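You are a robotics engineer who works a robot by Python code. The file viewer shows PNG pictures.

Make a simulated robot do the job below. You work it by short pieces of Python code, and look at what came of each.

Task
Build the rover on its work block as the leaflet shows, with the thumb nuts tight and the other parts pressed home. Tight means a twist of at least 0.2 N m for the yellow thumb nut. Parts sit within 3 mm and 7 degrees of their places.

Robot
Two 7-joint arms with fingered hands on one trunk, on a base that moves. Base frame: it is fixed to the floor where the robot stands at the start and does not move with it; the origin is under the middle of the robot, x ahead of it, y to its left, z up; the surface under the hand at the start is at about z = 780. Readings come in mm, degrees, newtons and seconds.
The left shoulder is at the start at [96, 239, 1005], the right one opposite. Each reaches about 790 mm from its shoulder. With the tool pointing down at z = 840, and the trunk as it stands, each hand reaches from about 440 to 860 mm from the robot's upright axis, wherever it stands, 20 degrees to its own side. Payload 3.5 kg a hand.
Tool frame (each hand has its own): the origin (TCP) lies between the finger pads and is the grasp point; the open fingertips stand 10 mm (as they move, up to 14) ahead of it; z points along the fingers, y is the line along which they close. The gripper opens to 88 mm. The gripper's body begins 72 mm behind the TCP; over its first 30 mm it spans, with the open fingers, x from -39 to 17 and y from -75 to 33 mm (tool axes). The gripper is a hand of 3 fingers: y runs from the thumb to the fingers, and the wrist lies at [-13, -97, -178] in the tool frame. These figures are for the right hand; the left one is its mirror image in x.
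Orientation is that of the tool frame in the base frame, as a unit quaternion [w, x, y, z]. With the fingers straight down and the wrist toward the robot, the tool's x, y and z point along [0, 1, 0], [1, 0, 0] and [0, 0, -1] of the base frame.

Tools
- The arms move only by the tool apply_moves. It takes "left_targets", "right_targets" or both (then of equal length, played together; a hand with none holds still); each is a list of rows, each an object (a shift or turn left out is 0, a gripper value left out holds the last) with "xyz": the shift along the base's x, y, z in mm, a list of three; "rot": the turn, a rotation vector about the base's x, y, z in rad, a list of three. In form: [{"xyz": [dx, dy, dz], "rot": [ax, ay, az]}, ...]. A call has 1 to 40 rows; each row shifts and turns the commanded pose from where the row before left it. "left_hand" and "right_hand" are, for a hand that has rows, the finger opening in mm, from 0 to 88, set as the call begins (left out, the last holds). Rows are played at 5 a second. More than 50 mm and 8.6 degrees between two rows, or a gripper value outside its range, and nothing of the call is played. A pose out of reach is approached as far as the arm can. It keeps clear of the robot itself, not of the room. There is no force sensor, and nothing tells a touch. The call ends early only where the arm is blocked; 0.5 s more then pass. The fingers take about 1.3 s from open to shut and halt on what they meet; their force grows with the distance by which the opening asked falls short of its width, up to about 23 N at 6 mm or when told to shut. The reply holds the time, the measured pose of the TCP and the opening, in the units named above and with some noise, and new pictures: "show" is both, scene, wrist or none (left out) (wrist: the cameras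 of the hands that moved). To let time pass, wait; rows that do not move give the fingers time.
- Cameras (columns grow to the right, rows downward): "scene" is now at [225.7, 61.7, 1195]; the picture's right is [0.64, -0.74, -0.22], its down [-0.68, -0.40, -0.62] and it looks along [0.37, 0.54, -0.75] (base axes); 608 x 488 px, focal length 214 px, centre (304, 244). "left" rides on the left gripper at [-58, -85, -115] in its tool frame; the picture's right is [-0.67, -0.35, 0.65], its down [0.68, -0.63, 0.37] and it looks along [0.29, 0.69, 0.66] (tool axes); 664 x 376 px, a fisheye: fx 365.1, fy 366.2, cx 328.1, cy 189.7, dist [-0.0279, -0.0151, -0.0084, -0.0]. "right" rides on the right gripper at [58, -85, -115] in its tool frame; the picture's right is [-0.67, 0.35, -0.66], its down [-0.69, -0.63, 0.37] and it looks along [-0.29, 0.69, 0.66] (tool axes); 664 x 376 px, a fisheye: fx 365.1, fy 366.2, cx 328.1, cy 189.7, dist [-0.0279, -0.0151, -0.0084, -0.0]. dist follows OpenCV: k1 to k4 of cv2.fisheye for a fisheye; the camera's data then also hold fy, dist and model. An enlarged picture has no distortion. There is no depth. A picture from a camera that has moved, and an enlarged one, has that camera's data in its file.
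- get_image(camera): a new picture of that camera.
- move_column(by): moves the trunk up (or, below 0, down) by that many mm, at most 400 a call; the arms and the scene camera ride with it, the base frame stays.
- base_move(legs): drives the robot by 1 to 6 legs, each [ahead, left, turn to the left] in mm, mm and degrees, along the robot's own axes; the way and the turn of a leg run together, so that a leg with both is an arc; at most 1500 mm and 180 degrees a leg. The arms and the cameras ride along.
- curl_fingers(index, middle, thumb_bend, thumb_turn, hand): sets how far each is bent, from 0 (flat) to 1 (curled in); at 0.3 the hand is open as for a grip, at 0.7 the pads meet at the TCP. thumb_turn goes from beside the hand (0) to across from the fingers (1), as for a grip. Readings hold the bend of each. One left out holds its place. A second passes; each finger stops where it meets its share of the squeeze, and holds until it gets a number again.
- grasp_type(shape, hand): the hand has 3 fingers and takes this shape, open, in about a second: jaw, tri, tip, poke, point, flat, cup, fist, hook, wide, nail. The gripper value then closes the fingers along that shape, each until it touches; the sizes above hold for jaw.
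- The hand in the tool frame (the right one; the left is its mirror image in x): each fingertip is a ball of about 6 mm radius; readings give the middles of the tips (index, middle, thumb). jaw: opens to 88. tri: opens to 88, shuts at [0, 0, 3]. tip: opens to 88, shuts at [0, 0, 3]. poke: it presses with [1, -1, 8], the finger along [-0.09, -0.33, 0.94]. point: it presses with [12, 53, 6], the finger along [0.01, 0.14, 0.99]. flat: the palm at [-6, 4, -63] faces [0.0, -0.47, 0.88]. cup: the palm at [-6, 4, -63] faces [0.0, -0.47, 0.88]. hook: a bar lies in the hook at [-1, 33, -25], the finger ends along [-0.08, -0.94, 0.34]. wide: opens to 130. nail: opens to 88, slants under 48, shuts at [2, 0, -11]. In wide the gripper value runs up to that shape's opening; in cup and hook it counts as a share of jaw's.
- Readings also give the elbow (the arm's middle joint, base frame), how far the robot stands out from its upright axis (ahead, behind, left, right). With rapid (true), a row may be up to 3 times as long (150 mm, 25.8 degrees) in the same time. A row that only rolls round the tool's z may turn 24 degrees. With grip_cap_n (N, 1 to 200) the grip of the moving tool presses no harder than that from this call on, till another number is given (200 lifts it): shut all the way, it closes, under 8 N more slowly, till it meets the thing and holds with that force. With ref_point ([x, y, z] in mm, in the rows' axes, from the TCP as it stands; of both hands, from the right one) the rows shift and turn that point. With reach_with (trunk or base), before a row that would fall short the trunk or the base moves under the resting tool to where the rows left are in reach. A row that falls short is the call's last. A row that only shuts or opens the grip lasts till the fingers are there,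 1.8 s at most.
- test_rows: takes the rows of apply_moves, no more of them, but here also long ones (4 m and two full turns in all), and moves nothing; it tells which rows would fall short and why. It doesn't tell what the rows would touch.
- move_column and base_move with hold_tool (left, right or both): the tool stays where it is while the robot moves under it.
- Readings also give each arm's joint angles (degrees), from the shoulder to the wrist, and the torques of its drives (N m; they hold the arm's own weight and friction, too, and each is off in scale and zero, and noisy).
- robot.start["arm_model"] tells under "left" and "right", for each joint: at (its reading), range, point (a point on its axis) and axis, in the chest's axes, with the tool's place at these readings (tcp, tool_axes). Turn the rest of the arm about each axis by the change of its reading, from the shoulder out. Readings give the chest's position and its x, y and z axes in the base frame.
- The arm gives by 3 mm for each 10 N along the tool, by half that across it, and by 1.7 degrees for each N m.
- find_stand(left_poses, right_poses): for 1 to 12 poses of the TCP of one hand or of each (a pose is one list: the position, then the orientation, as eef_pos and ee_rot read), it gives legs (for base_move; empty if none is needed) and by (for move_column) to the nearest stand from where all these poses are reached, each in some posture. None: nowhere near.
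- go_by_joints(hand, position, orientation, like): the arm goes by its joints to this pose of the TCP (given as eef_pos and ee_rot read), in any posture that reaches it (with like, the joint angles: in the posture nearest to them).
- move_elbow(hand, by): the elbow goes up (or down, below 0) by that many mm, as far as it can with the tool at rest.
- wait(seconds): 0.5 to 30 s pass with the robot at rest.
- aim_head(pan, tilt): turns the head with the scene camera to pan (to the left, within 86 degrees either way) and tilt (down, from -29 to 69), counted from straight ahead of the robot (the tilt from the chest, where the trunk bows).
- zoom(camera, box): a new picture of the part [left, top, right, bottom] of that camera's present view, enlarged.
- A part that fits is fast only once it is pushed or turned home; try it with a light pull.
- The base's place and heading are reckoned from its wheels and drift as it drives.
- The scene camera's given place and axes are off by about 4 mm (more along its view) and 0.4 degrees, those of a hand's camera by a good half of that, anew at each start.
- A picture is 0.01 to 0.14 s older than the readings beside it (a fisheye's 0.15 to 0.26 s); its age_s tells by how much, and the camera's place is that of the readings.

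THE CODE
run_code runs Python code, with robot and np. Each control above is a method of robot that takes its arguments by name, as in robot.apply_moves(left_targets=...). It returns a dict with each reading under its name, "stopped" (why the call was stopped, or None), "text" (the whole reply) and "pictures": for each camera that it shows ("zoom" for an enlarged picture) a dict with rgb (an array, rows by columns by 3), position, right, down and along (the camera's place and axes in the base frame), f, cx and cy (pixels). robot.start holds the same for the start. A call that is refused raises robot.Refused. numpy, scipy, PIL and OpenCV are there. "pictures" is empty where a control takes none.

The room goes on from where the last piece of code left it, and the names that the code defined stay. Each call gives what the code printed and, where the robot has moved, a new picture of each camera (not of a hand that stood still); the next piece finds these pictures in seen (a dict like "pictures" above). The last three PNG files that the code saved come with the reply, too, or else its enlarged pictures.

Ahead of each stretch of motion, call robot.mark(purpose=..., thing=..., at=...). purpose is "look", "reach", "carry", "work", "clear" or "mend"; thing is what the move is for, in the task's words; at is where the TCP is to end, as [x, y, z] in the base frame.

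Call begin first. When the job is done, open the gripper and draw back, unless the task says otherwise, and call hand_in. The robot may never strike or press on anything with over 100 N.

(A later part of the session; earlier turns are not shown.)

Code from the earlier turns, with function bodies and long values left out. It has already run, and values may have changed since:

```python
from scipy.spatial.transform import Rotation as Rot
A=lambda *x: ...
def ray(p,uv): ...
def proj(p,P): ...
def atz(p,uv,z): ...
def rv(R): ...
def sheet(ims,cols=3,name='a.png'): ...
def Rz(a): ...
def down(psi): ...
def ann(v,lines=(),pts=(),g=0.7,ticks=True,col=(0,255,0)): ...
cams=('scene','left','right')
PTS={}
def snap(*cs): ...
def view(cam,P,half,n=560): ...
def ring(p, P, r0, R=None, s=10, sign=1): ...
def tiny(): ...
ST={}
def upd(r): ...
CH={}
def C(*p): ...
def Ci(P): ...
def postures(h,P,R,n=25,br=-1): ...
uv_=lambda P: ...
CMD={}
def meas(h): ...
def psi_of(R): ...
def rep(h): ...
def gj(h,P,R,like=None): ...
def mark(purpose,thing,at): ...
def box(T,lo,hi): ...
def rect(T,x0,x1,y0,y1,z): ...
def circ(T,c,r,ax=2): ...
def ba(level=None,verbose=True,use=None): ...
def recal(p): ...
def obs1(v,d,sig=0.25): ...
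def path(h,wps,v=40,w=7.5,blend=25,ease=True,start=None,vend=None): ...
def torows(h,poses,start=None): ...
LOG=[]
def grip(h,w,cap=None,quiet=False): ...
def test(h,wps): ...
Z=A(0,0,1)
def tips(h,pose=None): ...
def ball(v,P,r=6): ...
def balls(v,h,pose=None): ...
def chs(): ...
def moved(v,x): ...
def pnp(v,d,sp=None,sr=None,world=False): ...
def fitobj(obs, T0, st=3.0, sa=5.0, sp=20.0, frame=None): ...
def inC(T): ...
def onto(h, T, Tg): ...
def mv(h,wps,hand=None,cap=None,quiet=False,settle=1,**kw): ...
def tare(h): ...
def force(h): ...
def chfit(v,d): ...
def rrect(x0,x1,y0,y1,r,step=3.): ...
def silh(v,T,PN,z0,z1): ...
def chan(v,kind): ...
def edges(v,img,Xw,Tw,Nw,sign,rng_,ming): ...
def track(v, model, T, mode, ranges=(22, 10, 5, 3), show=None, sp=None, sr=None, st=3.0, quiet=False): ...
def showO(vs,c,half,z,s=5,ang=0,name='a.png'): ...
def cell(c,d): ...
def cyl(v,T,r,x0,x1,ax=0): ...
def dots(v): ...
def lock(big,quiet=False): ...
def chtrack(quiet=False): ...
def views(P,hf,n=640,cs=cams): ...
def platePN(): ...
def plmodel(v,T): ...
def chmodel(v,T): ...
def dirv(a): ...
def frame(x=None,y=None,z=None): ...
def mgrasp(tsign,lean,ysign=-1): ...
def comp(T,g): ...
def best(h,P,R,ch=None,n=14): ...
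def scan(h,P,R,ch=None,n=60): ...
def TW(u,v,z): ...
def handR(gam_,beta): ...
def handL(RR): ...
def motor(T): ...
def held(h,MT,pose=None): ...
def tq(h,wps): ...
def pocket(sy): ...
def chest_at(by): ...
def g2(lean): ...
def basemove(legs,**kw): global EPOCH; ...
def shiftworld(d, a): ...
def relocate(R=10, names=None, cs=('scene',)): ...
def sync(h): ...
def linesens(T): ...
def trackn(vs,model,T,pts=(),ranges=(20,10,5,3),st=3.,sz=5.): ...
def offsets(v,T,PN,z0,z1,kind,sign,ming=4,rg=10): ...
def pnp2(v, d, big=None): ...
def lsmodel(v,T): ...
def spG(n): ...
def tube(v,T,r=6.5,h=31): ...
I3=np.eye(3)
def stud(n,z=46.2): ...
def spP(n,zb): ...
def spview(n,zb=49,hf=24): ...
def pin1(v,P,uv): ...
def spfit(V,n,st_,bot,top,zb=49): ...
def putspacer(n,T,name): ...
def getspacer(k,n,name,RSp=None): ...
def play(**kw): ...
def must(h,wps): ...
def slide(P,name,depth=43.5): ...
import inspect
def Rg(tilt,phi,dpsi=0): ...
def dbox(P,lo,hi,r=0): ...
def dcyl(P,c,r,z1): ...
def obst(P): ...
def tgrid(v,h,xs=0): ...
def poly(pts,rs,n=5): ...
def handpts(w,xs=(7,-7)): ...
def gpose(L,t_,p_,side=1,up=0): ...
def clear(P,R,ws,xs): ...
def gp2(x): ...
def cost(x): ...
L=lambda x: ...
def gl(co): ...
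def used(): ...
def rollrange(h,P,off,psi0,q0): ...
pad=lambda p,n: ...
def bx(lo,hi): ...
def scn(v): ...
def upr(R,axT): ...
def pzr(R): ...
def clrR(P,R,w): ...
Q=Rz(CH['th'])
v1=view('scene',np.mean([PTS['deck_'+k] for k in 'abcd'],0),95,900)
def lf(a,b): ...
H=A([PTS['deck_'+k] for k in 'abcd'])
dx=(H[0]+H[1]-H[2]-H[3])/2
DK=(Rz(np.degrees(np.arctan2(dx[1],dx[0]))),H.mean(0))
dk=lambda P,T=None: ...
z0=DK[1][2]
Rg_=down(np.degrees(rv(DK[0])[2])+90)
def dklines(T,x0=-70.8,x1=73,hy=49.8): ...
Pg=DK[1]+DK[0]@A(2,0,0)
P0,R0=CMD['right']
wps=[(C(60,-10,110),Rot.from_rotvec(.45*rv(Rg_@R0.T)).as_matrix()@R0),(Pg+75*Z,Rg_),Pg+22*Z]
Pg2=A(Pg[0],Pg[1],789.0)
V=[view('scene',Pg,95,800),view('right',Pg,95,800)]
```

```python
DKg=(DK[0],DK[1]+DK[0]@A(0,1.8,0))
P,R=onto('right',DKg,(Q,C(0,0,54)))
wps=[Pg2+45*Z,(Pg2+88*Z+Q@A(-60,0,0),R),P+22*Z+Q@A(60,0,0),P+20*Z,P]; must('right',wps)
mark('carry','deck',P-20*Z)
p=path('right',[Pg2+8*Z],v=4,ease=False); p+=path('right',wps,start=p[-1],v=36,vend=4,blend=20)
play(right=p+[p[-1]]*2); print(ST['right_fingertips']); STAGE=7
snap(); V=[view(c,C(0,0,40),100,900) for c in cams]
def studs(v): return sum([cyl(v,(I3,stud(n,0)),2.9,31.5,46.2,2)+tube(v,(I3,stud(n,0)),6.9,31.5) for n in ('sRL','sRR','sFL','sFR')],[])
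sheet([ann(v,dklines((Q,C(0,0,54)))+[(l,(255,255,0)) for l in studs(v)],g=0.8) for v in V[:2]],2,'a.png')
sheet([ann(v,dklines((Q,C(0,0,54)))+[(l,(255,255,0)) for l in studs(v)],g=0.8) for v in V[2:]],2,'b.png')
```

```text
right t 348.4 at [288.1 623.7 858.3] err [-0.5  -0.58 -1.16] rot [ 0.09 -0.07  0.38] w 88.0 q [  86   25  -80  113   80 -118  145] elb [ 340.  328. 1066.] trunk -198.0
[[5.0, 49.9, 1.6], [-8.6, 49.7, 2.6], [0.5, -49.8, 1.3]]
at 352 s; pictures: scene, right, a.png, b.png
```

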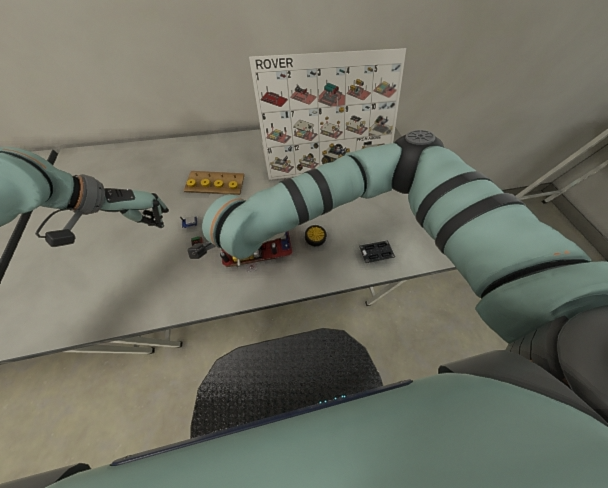

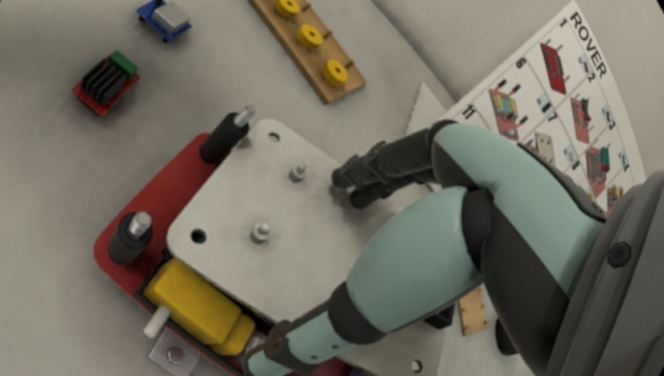

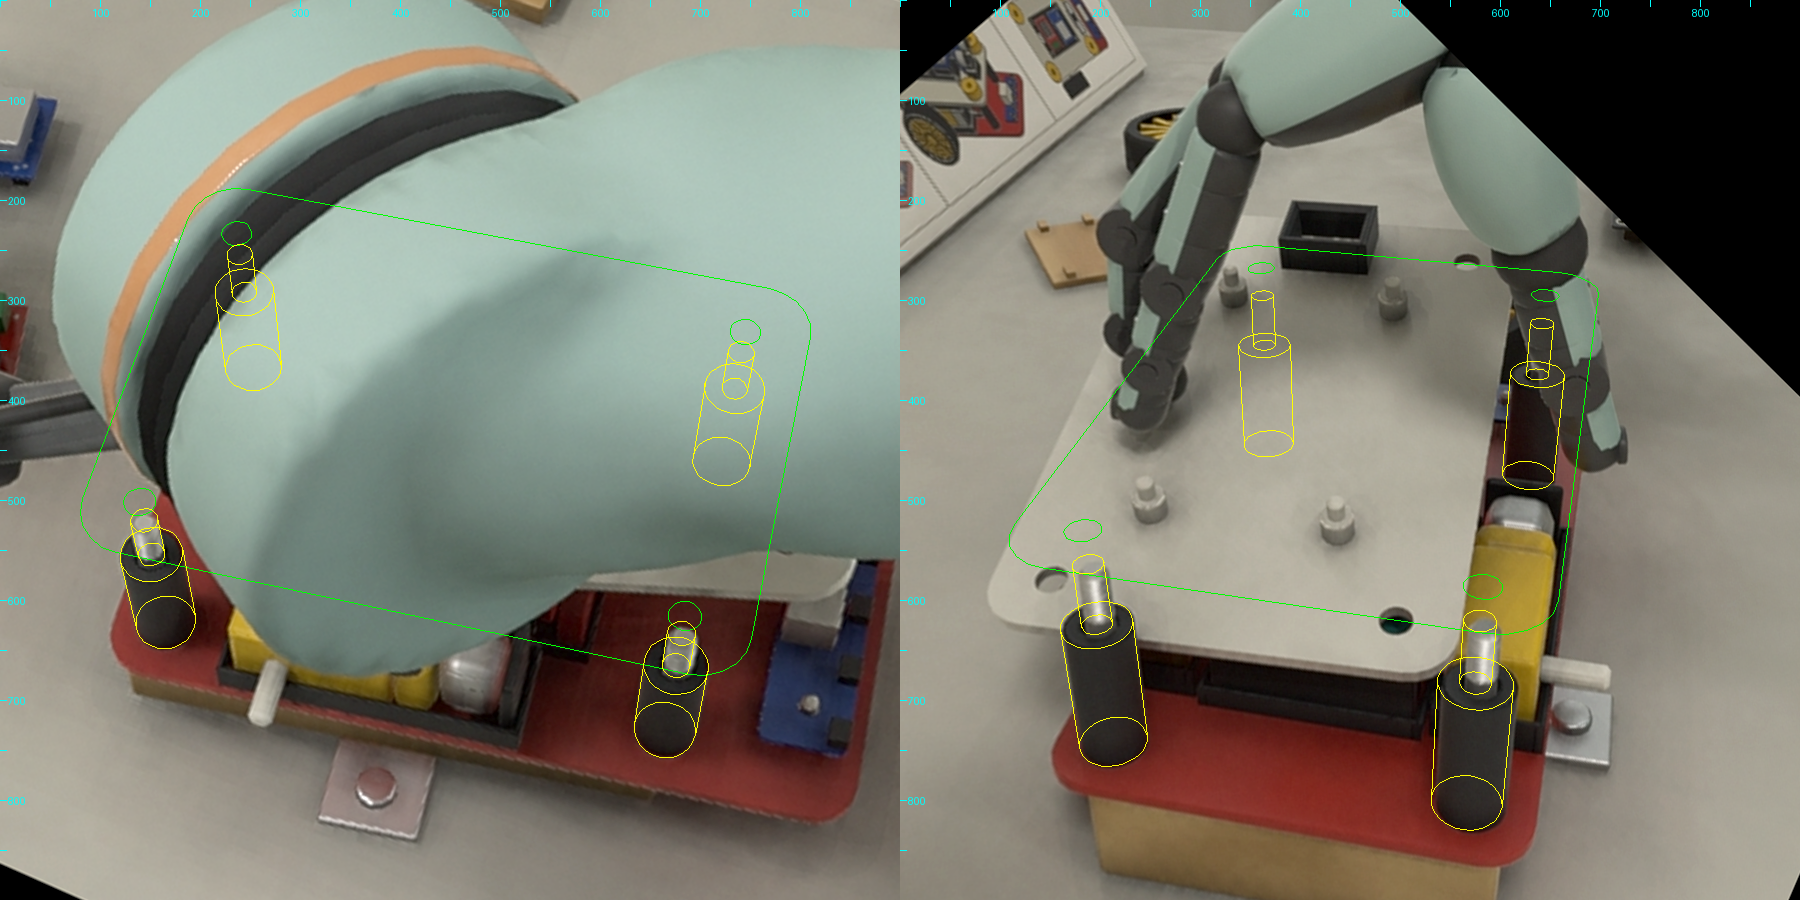

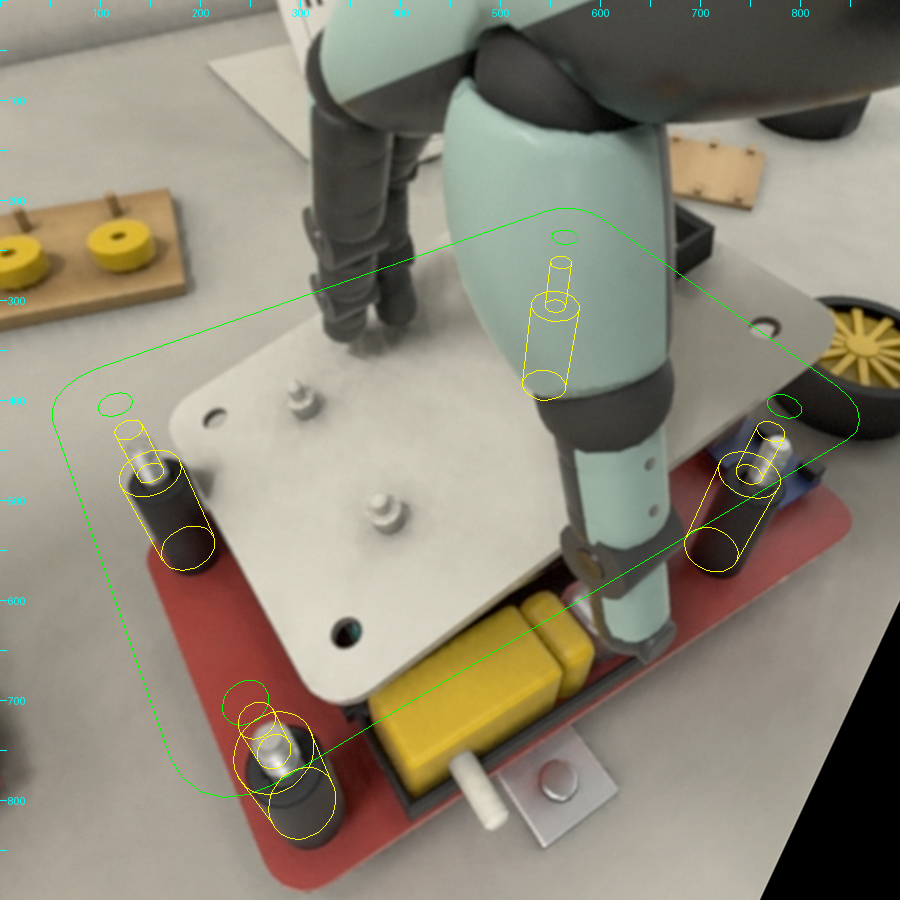

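```python
force('right')
Wl=pnp(V[1],{'sRL':(188,565),'sRR':(580,621)}); 
Wr=pnp(V[2],{'sRL':(131,440),'sRR':(272,727),'sFR':(782,443)})
Wl=V[1]
DM=dict(hRL=(-58.8,36.8,0),hRR=(-58.8,-36.8,0),hFL=(58.8,36.8,0),hFR=(58.8,-36.8,0))
T=fitobj([(Wl,{DM['hRL']:(152,579),DM['hRR']:(496,620),DM['hFR']:(567,262)}),(Wr,{DM['hRL']:(216,418),DM['hRR']:(346,632),DM['hFR']:(764,327)})],(Q,C(25,20,42)),st=20,sa=20,sp=50)
print(Ci(T[1]),np.degrees(rv(Q.T@T[0])),{k:Ci(T[1]+T[0]@A(p)).round(1) for k,p in DM.items()},[dk(t,T).round(1) for t in tips('right')])
sheet([ann(v,dklines(T)+[(l,(255,255,0)) for l in studs(v)],g=0.8) for v in (V[0],Wl)],2,'a.png')
v2=view('left',C(10,20,35),65,900); v3=view('scene',C(60,-30,30),65,900); sheet([ann(v2,[],g=.6),ann(v3,[],g=.6)],2,'b.png')
```

```text
push(chassis axes) [-3.6 -2.3  4.7] moved [-348.98  -29.92   44.25] asked [-347.94  -28.62   42.91] tips [[5.0, 49.9, 1.6], [-8.6, 49.7, 2.6], [0.5, -49.8, 1.3]]
pnp left [-0.03 -0.08 -0.11  0.02 -0.05 -0.05] px [0.1 0.1]
pnp right [ 1.03  3.48 -0.48 -0.68 -0.52 -0.31] px [5.8 4.7 3.5]
fit px [array([1.8, 1.8, 2. ]), array([2.1, 1.6, 3.3])] sd [0.23 0.21 0.28 0.23 0.45 0.18]
[18.3  20.85 39.1 ] [ -0.87 -13.67   1.63] {'hRL': array([-39.8,  55.9,  24.5]), 'hRR': array([-37.8, -17.7,  25.9]), 'hFL': array([74.4, 59.4, 52.3]), 'hFR': array([ 76.4, -14.2,  53.7])} [array([-18. ,  27.7,  12.9]), array([-5.1, 27.1,  8.7]), array([-16.6, -72.1,  10.9])]
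at 354 s; pictures: a.png, b.png
```

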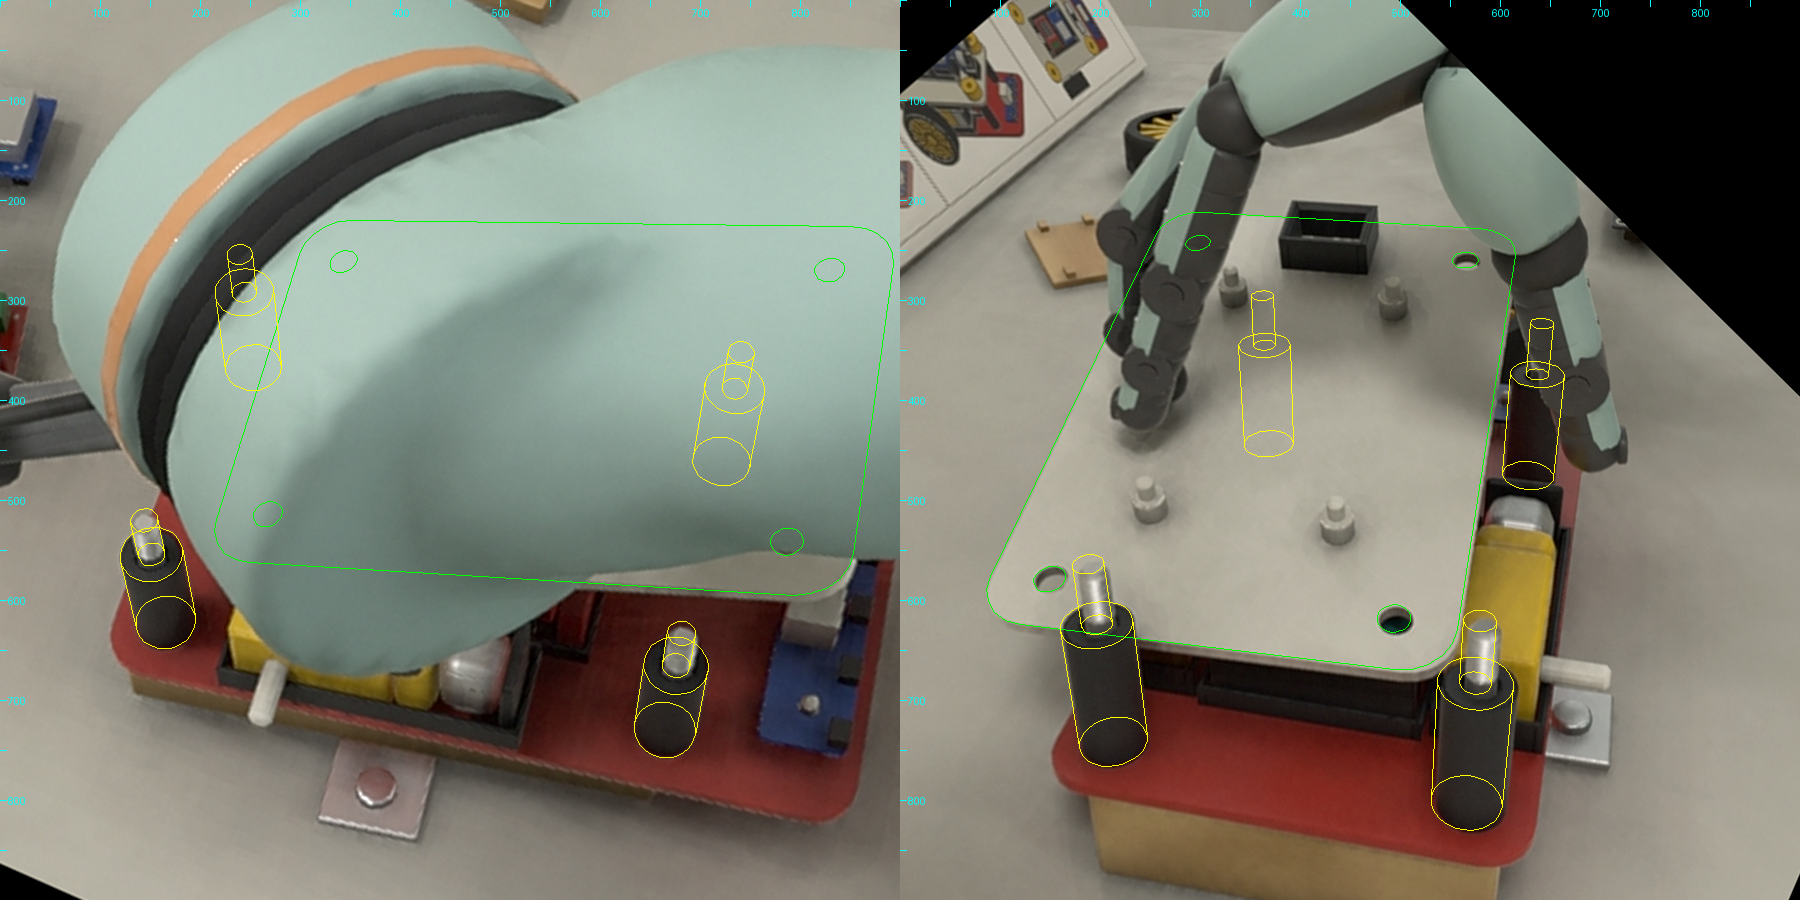

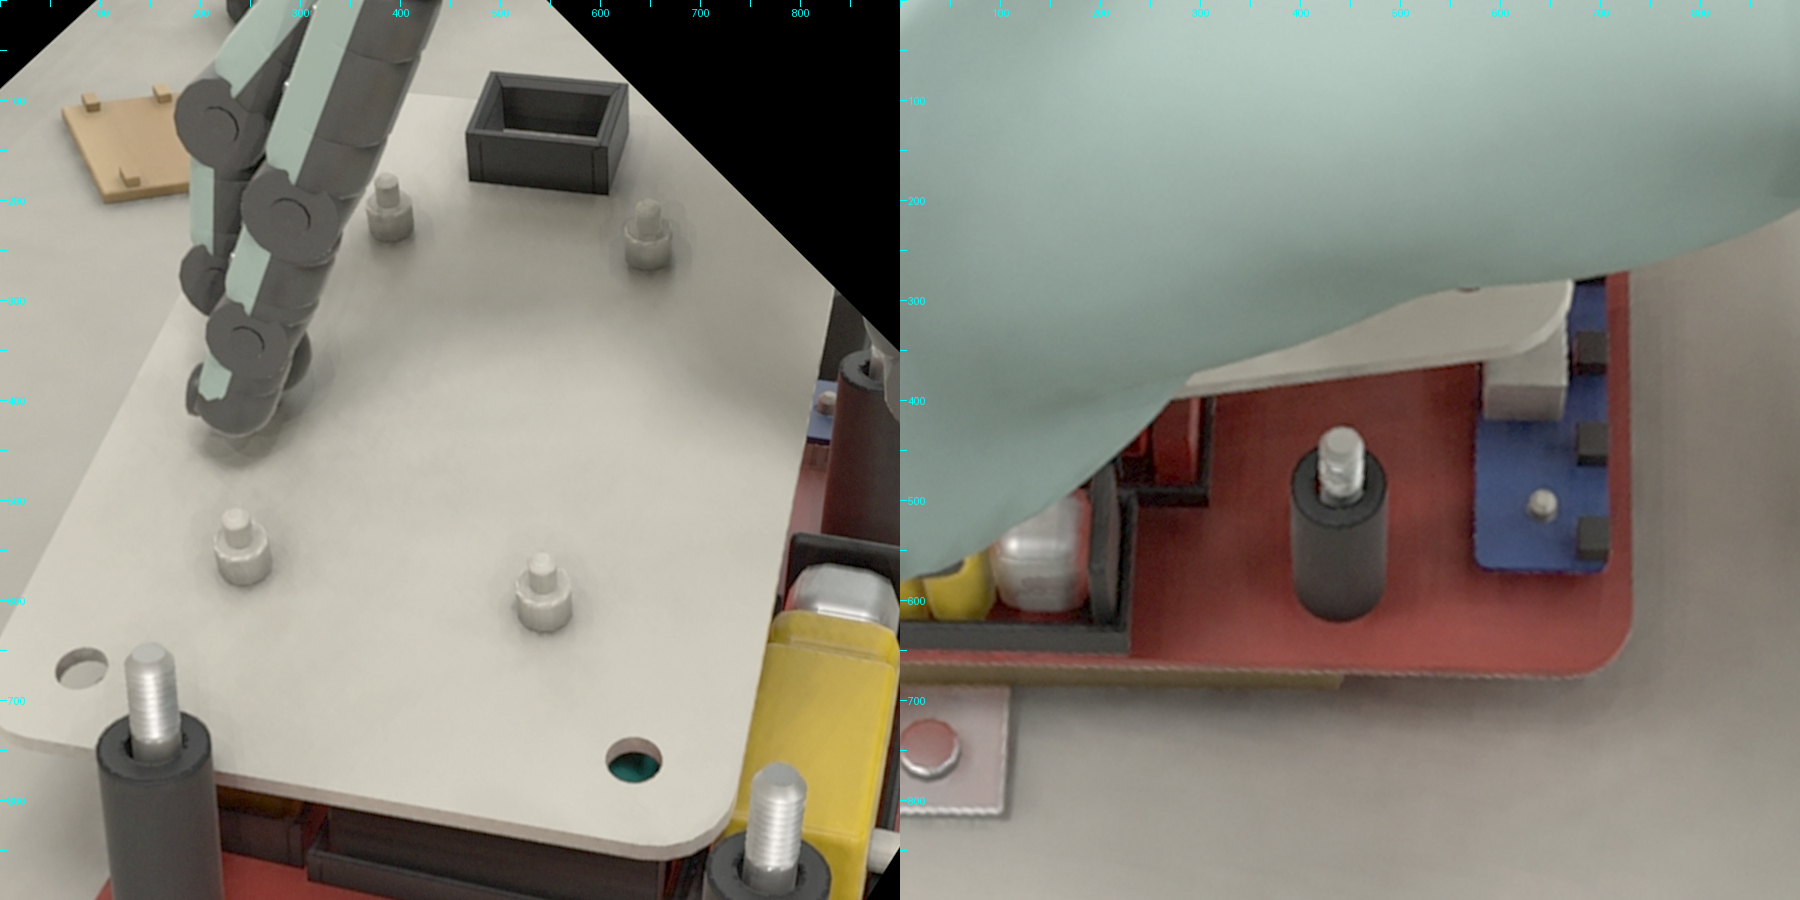

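```python
DKd=T
def atX(v,u,X):
    d=Q.T@ray(v,u); o=Ci(v['position']); return o+d*(X-o[0])/d[0]
print('tab',[atX(v2,(793,536),x_).round(1) for x_ in (22,24,26)], [Ci(atz(v3,(203,588),CH['o'][2]+z_)).round(1) for z_ in (22,24,26,28)])
print(LOG[-1]['text'][:600])
for r in LOG[-6:]: print(r['t'],r['right_gripper_width'],r['right_bend'])
Rg_=DKd[0]@down(90); Pg=DKd[1]+DKd[0]@A(3,0,-8.5)
print(Ci(Pg),Ci(Pg+Rg_@A(0,-63,-6.5)),Ci(Pg+Rg_@A(0,-56,-2)),tq('right',[CMD['right'][0]+15*Z,(Pg+22*DKd[0][:,2],Rg_),Pg]))
sheet([ann(view('left',C(24,-36,25),30,700),[],g=.6),ann(view('scene',C(24,-36,25),30,700),[],g=.6)],2,'a.png')
```

```text
tab [array([ 22. , -29. ,  21.7]), array([ 24. , -28.8,  20.4]), array([ 26. , -28.6,  19. ])] [array([ 24.9, -49.2,  22. ]), array([ 25.1, -50.1,  24. ]), array([ 25.3, -51.1,  26. ]), array([ 25.4, -52.1,  28. ])]
t: 348.4
left_eef_pos: [265.9, 809.2, 885.3]
left_ee_rot: [0.0, 0.927, 0.376, -0.003]
left_gripper_width: 0.0
left_shape: tip
left_bend: [0.71, 0.93, 0.7, 1.0]
left_fingertips: [[-2.9, -0.5, 2.4], [7.6, -3.1, -39.3], [6.2, -1.9, 2.0]]
left_joint angles: [48.3, 73.8, -38.7, 111.7, 113.2, -67.5, -6.3]
left_joint torques: [9.63, 7.26, 6.14, 0.97, 0.15, 0.28, 0.03]
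left_elbow: [-65.6, 981.9, 1062.9]
right_eef_pos: [288.1, 623.7, 858.3]
right_ee_rot: [0.0, 0.576, 0.818, 0.001]
right_gripper_width: 88.0
right_shape: wide
right_bend: [0.3, 0.3, 0.3, 0.97]
right_fingertips: [[5.0, 49.9, 1.6], [-8.6, 4
313.7 20.0 [0.62, 0.62, 0.61, 1.0]
315.1 20.3 [0.61, 0.62, 0.61, 1.0]
332.7 112.1 [0.21, 0.22, 0.0, 1.0]
338.1 112.1 [0.21, 0.22, 0.0, 1.0]
339.4 100.8 [0.28, 0.27, 0.19, 0.98]
348.4 88.0 [0.3, 0.3, 0.3, 0.97]
[23.22 20.84 31.55] [ 23.34 -42.05  39.03] [ 24.22 -35.1   34.53] every row is in reach
at 357 s; pictures: scene, a.png
```

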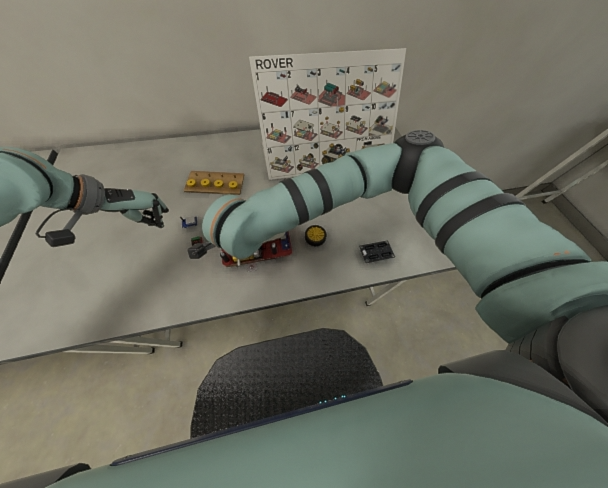

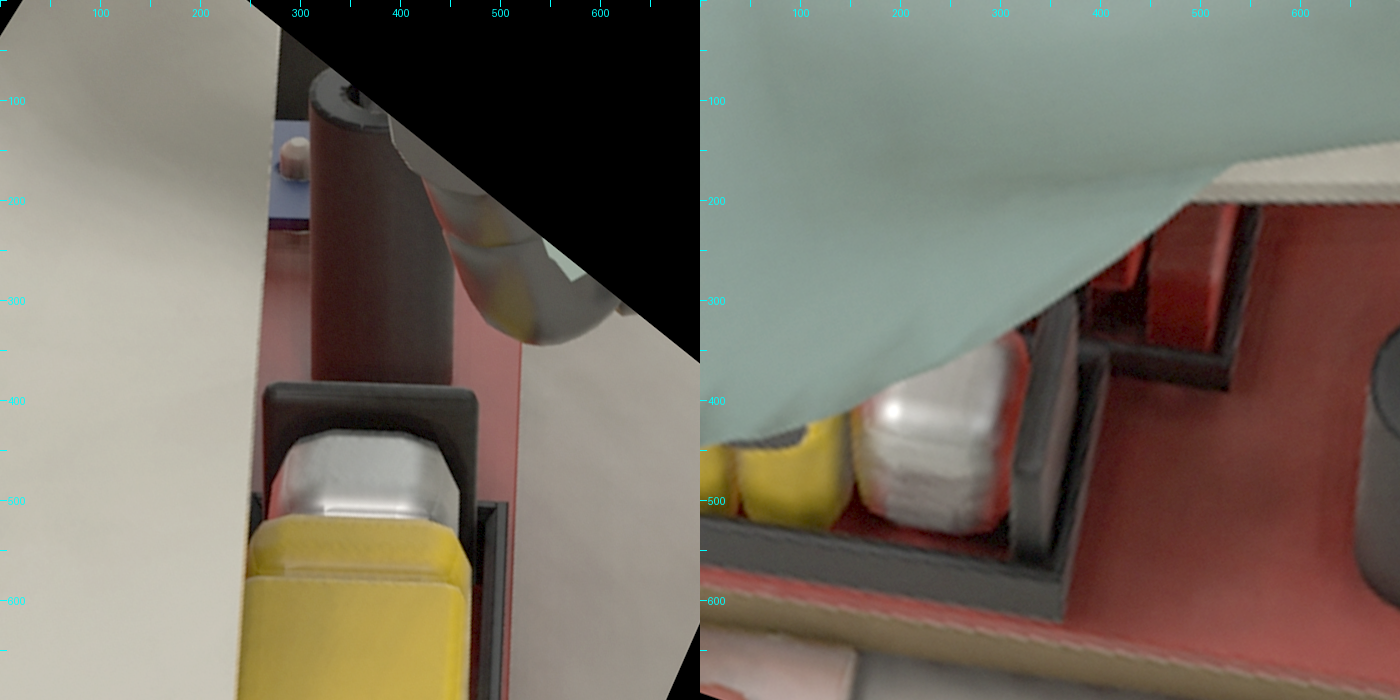

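```python
nD=DKd[0][:,2]; Pg=DKd[1]+DKd[0]@A(3,-1.5,-10)
mark('mend','deck',Pg)
P0,R0=CMD['right']; wps=[P0+14*Z,(Pg+24*nD,Rg_),Pg+14*nD,Pg]; must('right',wps)
p=path('right',wps,v=12,w=4,vend=3,blend=8)
play(right=p+[p[-1]]*2,left=[CMD['left']]*(len(p)+2),rh=116,lh=4,cap=200); print(ST['right_fingertips'])
snap(); V=[view(c,C(15,10,40),100,900) for c in ('left','right')]
sheet([ann(v,dklines(DKd)+[(l,(255,0,255)) for l in balls(v,'right')],g=0.8) for v in V],2,'a.png')
```

```text
left t 360.8 at [265.9 809.3 885.2] err [-0.35  1.22 -0.82] rot [-0.13  0.32  0.05] w 0.0 q [ 48  74 -39 112 113 -68  -6] elb [ -64.  980. 1064.] trunk -198.0
right t 360.8 at [315.6 611.4 842.7] err [-0.09  0.53  1.56] rot [0.1  0.18 0.21] w 115.9 q [  89   22  -84  104   87 -122  138] elb [ 334.  344. 1074.] trunk -198.0
[[4.8, 63.7, -7.0], [-8.6, 64.1, -4.6], [0.0, -64.1, -6.6]]
at 363 s; pictures: scene, right, a.png
```

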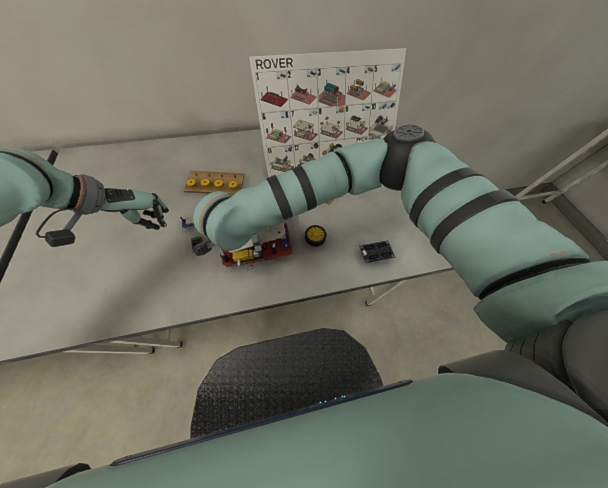

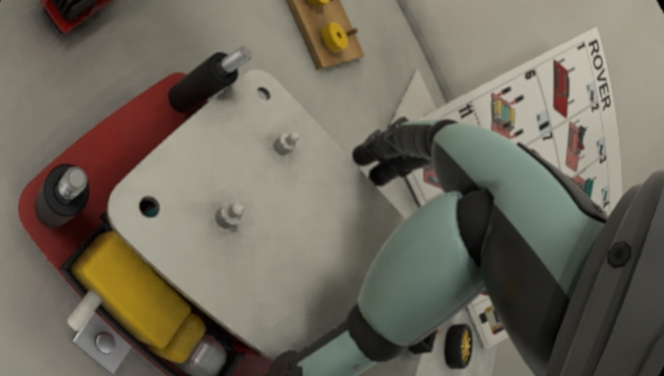

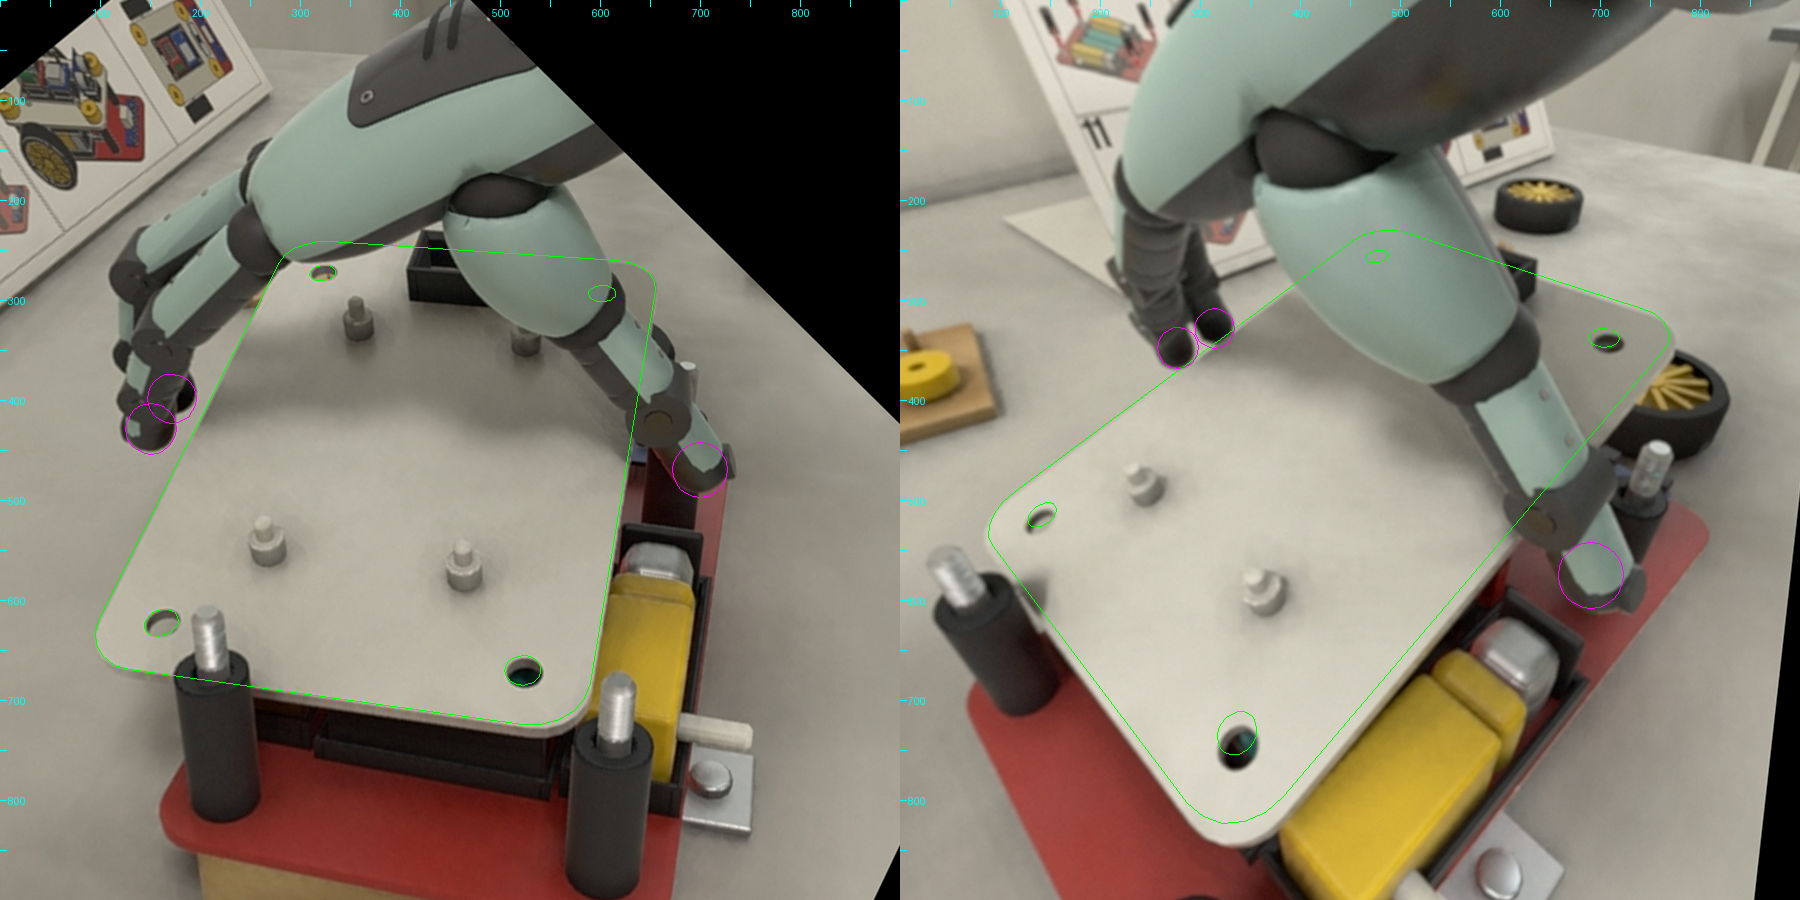

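```python
Wl=pnp(V[0],{'sRL':(208,614),'sRR':(619,684)}); Wr=pnp(V[1],{'sRL':(47,560),'sFR':(757,449)})
T=fitobj([(Wl,{DM['hRL']:(163,622),DM['hRR']:(524,672),DM['hFL']:(323,272)}),(Wr,{DM['hRL']:(140,520),DM['hRR']:(337,749),DM['hFR']:(708,341)})],DKd,st=20,sa=20,sp=50)
print(Ci(T[1]),np.degrees(rv(Q.T@T[0])))
P,R=onto('right',T,(Q,C(0,0,48.6))); P0,R0=CMD['right']
Rm=Rot.from_rotvec(.6*rv(R@R0.T)).as_matrix()@R0
wps=[(P0+Q@A(1,0,11),Rm),(P0+Q@A(-1,-2,18),R),P+7.5*Z+Q@A(0,2,0),P+6*Z,P]; must('right',wps)
p=path('right',wps,v=7,w=4,vend=2,blend=4)
print(len(p)); H4=A(list(DM.values()))
for a_,b in p: Tk=(b@R0.T@T[0],a_+b@R0.T@(T[1]-P0)); print(Ci(Tk[1]).round(1),[Ci(Tk[1]+Tk[0]@h_).round(1)[2] for h_ in H4[[0,2]]],Ci(Tk[1]+Tk[0]@A(-70.8,16,-2.5)).round(1))
tiny()
```

```text
pnp left [ 0.67  0.05  1.2  -0.12  0.11  0.22] px [0.4 0.4]
pnp right [ 2.37 -0.15  1.78  0.21 -0.17 -0.21] px [0.3 0.3]
fit px [array([1.8, 0.2, 2.5]), array([3.5, 1.6, 1. ])] sd [0.2  0.17 0.24 0.22 0.3  0.17]
[17.74 21.49 41.18] [ -0.6  -13.75   1.63]
10
[19.  21.5 46.8] [np.float64(36.5), np.float64(56.5)] [-50.6  36.   32.2]
[20.1 21.4 52.4] [np.float64(46.3), np.float64(58.2)] [-50.3  36.5  42.6]
[19.9 20.2 57.7] [np.float64(55.7), np.float64(59.6)] [-50.9  35.9  52.9]
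[16.9 17.1 59.7] [np.float64(59.7), np.float64(59.7)] [-53.9  33.1  57.2]
[11.8 12.5 58.6] [np.float64(58.6), np.float64(58.6)] [-59.   28.5  56.1]
[ 6.6  7.9 57.5] [np.float64(57.5), np.float64(57.5)] [-64.2  23.9  55. ]
[ 1.5  3.3 56.4] [np.float64(56.4), np.float64(56.4)] [-69.3  19.3  53.9]
[ 0.   0.  53.8] [np.float64(53.8), np.float64(53.8)] [-70.8  16.   51.3]
[ 0.   0.  50.6] [np.float64(50.6), np.float64(50.6)] [-70.8  16.   48.1]
[ 0.   0.  48.6] [np.float64(48.6), np.float64(48.6)] [-70.8  16.   46.1]
at 365 s; pictures: scene, a.png
```

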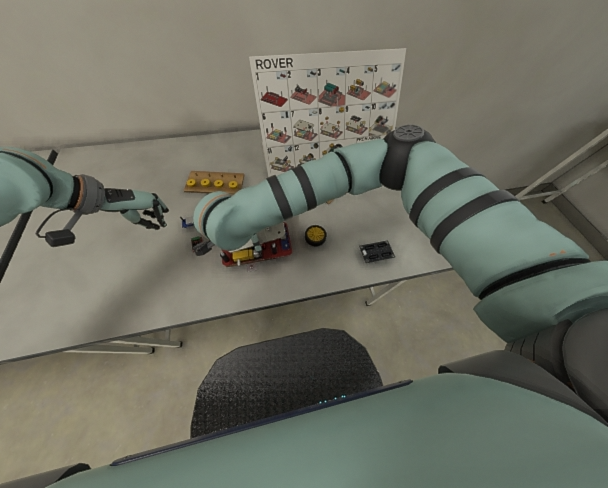

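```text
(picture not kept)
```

```python
T=(DKd[0],C(18.2,21.0,39.2)); P,R=onto('right',T,(Q,C(0,0,48.8)))
Rm=Rot.from_rotvec(.6*rv(R@R0.T)).as_matrix()@R0
wps=[(P0+Q@A(1,0,11),Rm),(P0+Q@A(-1,-2,19),R),P+8*Z+Q@A(0,2,0),P+6*Z,P]; must('right',wps)
p=path('right',wps,v=6.5,w=4,vend=2,blend=4)
grip('right',94,cap=6,quiet=True); print(ST['t'],ST['right_gripper_width'],ST['right_fingertips'])
assert ST['right_gripper_width']>97
play(right=p+[p[-1]]); print(ST['right_fingertips'])
snap('left','right'); V=[view(c,C(0,0,40),100,900) for c in ('left','right')]
sheet([ann(v,dklines((Q,C(0,0,48.7))),g=0.8) for v in V],2,'a.png')
```

```text
368.6 104.5 [[5.0, 54.0, -0.4], [-9.1, 55.1, -0.2], [0.4, -60.2, -4.1]]
right t 371.7 at [287.9 623.3 850.2] err [-1.2  -0.02  0.5 ] rot [0.13 0.19 0.15] w 97.6 q [  85   25  -80  112   79 -118  144] elb [ 338.  326. 1057.] trunk -198.0
[[5.9, 55.6, -0.8], [-8.9, 51.9, 1.8], [0.1, -55.8, -2.1]]
at 374 s; pictures: scene, right, a.png
```

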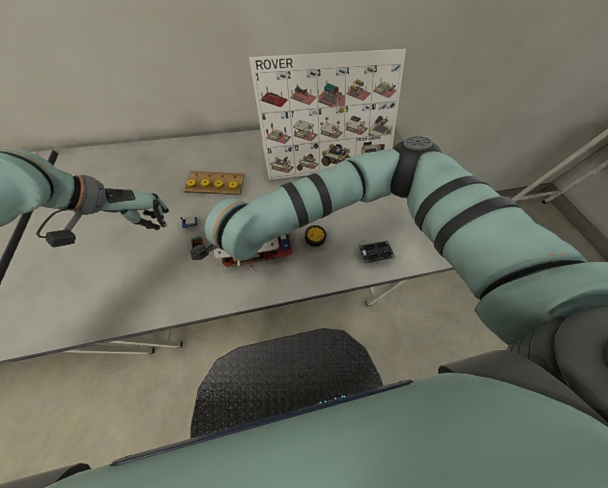

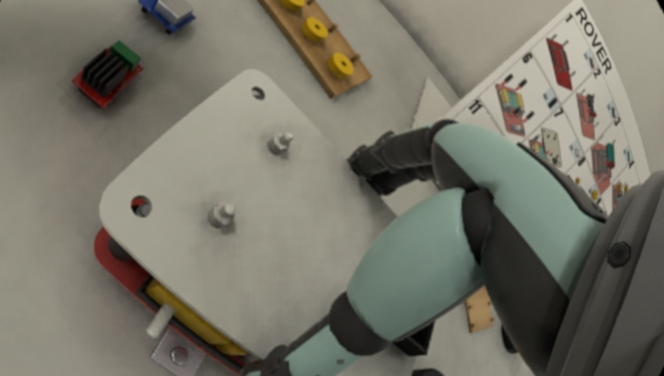

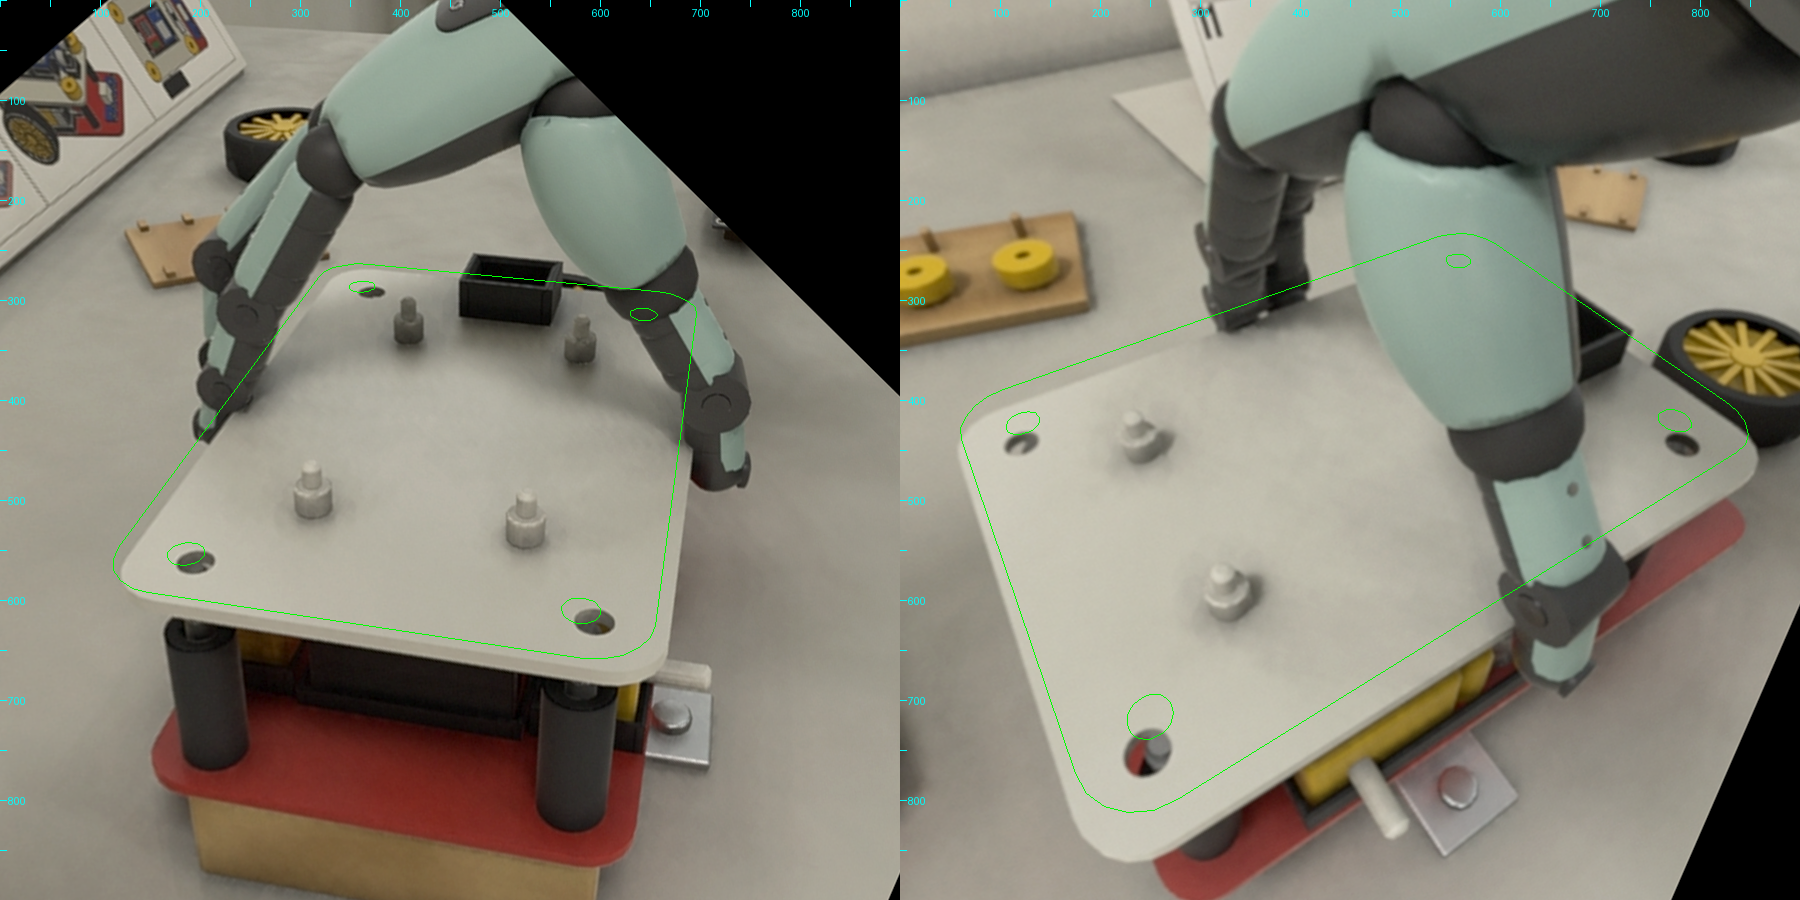

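```python
ims=[ann(view(c,stud(n,44),16,500),[],g=.7) for c,n in (('left','sRL'),('left','sRR'),('right','sRL'),('right','sRR'),('right','sFR'),('left','sFL'))]
sheet(ims,3,'a.png')
Wl=pin1(V[0],C(-58.7,0,31.5),proj(V[0],C(-58.7,0,31.5)))
print(proj(V[0],stud('sRL',31.5)),proj(V[0],stud('sRR',31.5)),proj(V[0],stud('sRL',0)),proj(V[0],stud('sRR',0)))
for k,u in dict(hRL=(195,562),hRR=(594,622),hFL=(370,291)).items(): print(k,[(Ci(atz(V[0],u,CH['o'][2]+z_))-A(DM[k])).round(1) for z_ in (48.7,47.7)])
for k,u in dict(hRL=(121,443),hRR=(248,753),hFR=(782,444)).items(): print(k,Ci(atz(V[1],u,CH['o'][2]+48.7))-A(DM[k]))
```

```text
[197.38 625.13] [575.85 683.55] [214.06 741.89] [567.08 802.72]
hRL [array([-1.8, -2.4, 48.7]), array([-0.6, -1.8, 47.7])]
hRR [array([-2.4, -2.5, 48.7]), array([-1.2, -2.4, 47.7])]
hFL [array([-1.8, -2.5, 48.7]), array([ 0.2, -1.9, 47.7])]
hRL [-1.89 -5.48 48.7 ]
hRR [-2.27 -4.76 48.7 ]
hFR [-4.28 -5.24 48.7 ]
at 378 s; pictures: a.png
```

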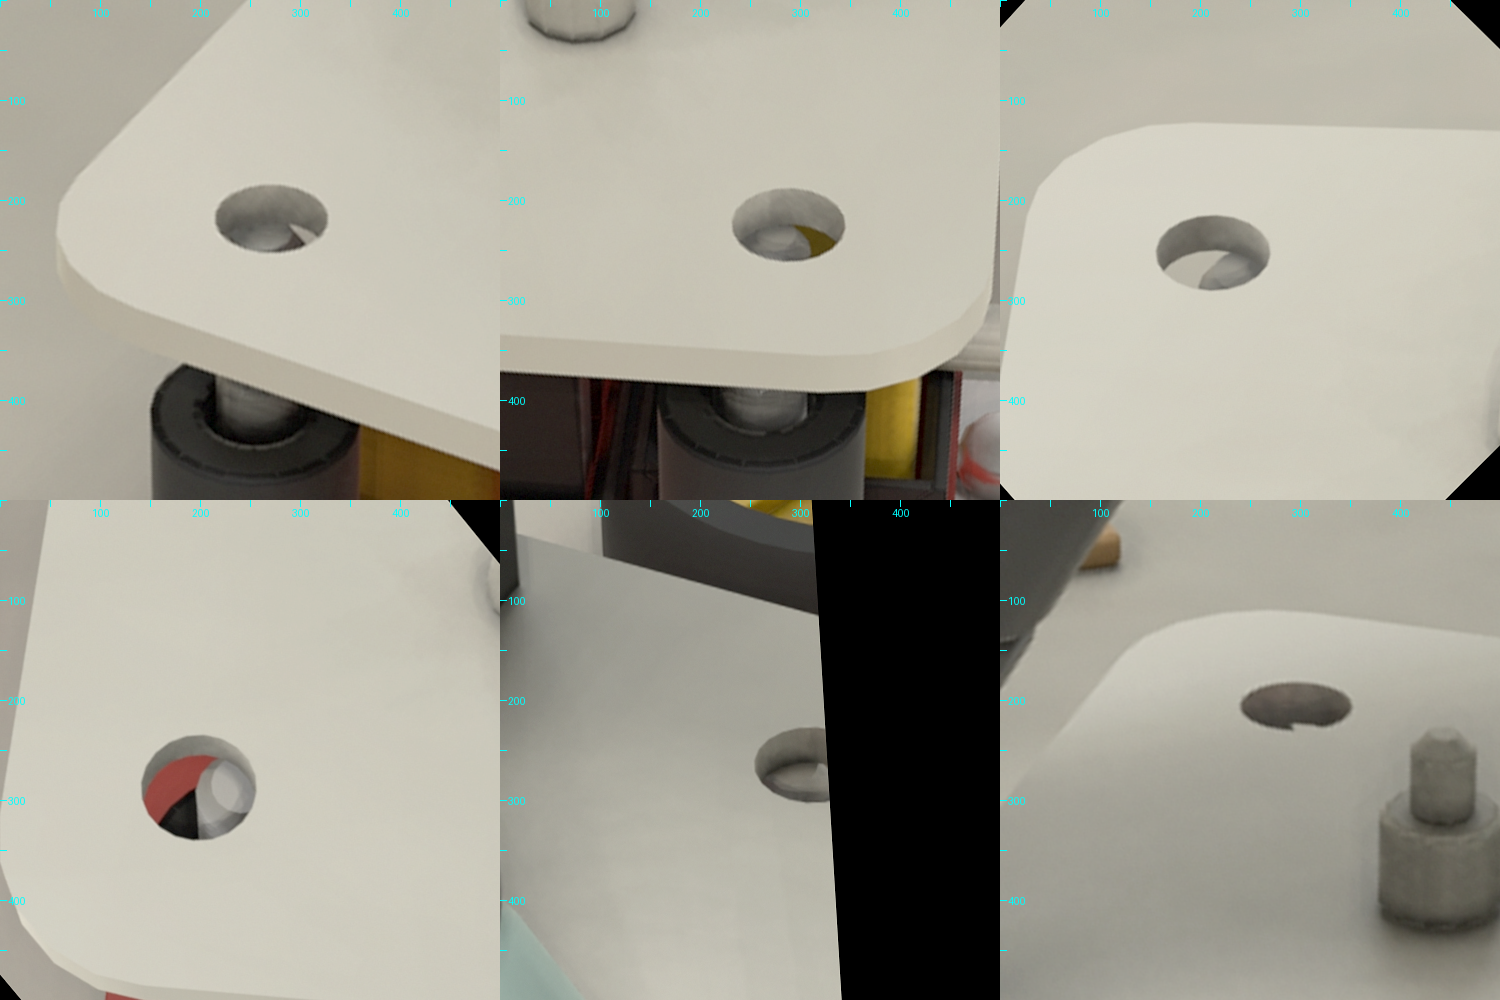

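```python
P,R=CMD['right']; P=P+Q@A(2.1,1.5,0); mark('work','deck',P-15*Z)
tare('right'); play(right=[(P+.3*Z,R),(P,R),(P-1.5*Z,R),(P-3.5*Z,R),(P-5.5*Z,R),(P-5.5*Z,R)]); force('right')
snap('left','right'); V=[view(c,C(0,0,40),100,900) for c in ('left','right')]
sheet([ann(v,dklines((Q,C(0,0,43.3))),g=0.8) for v in V],2,'a.png')
```

```text
right t 379.5 at [290.4 620.4 844.1] err [-0.81 -1.43 -0.1 ] rot [0.13 0.19 0.15] w 97.1 q [  84   25  -81  112   77 -117  143] elb [ 338.  322. 1054.] trunk -198.0
  push(chassis axes) [0.6 1.5 2.9] moved [ 1.95  1.47 -6.45] asked [ 2.1  1.5 -5.5] tips [[4.9, 54.3, 0.3], [-8.6, 50.2, 1.7], [-0.1, -57.1, -1.5]]
at 381 s; pictures: scene, right, a.png
```

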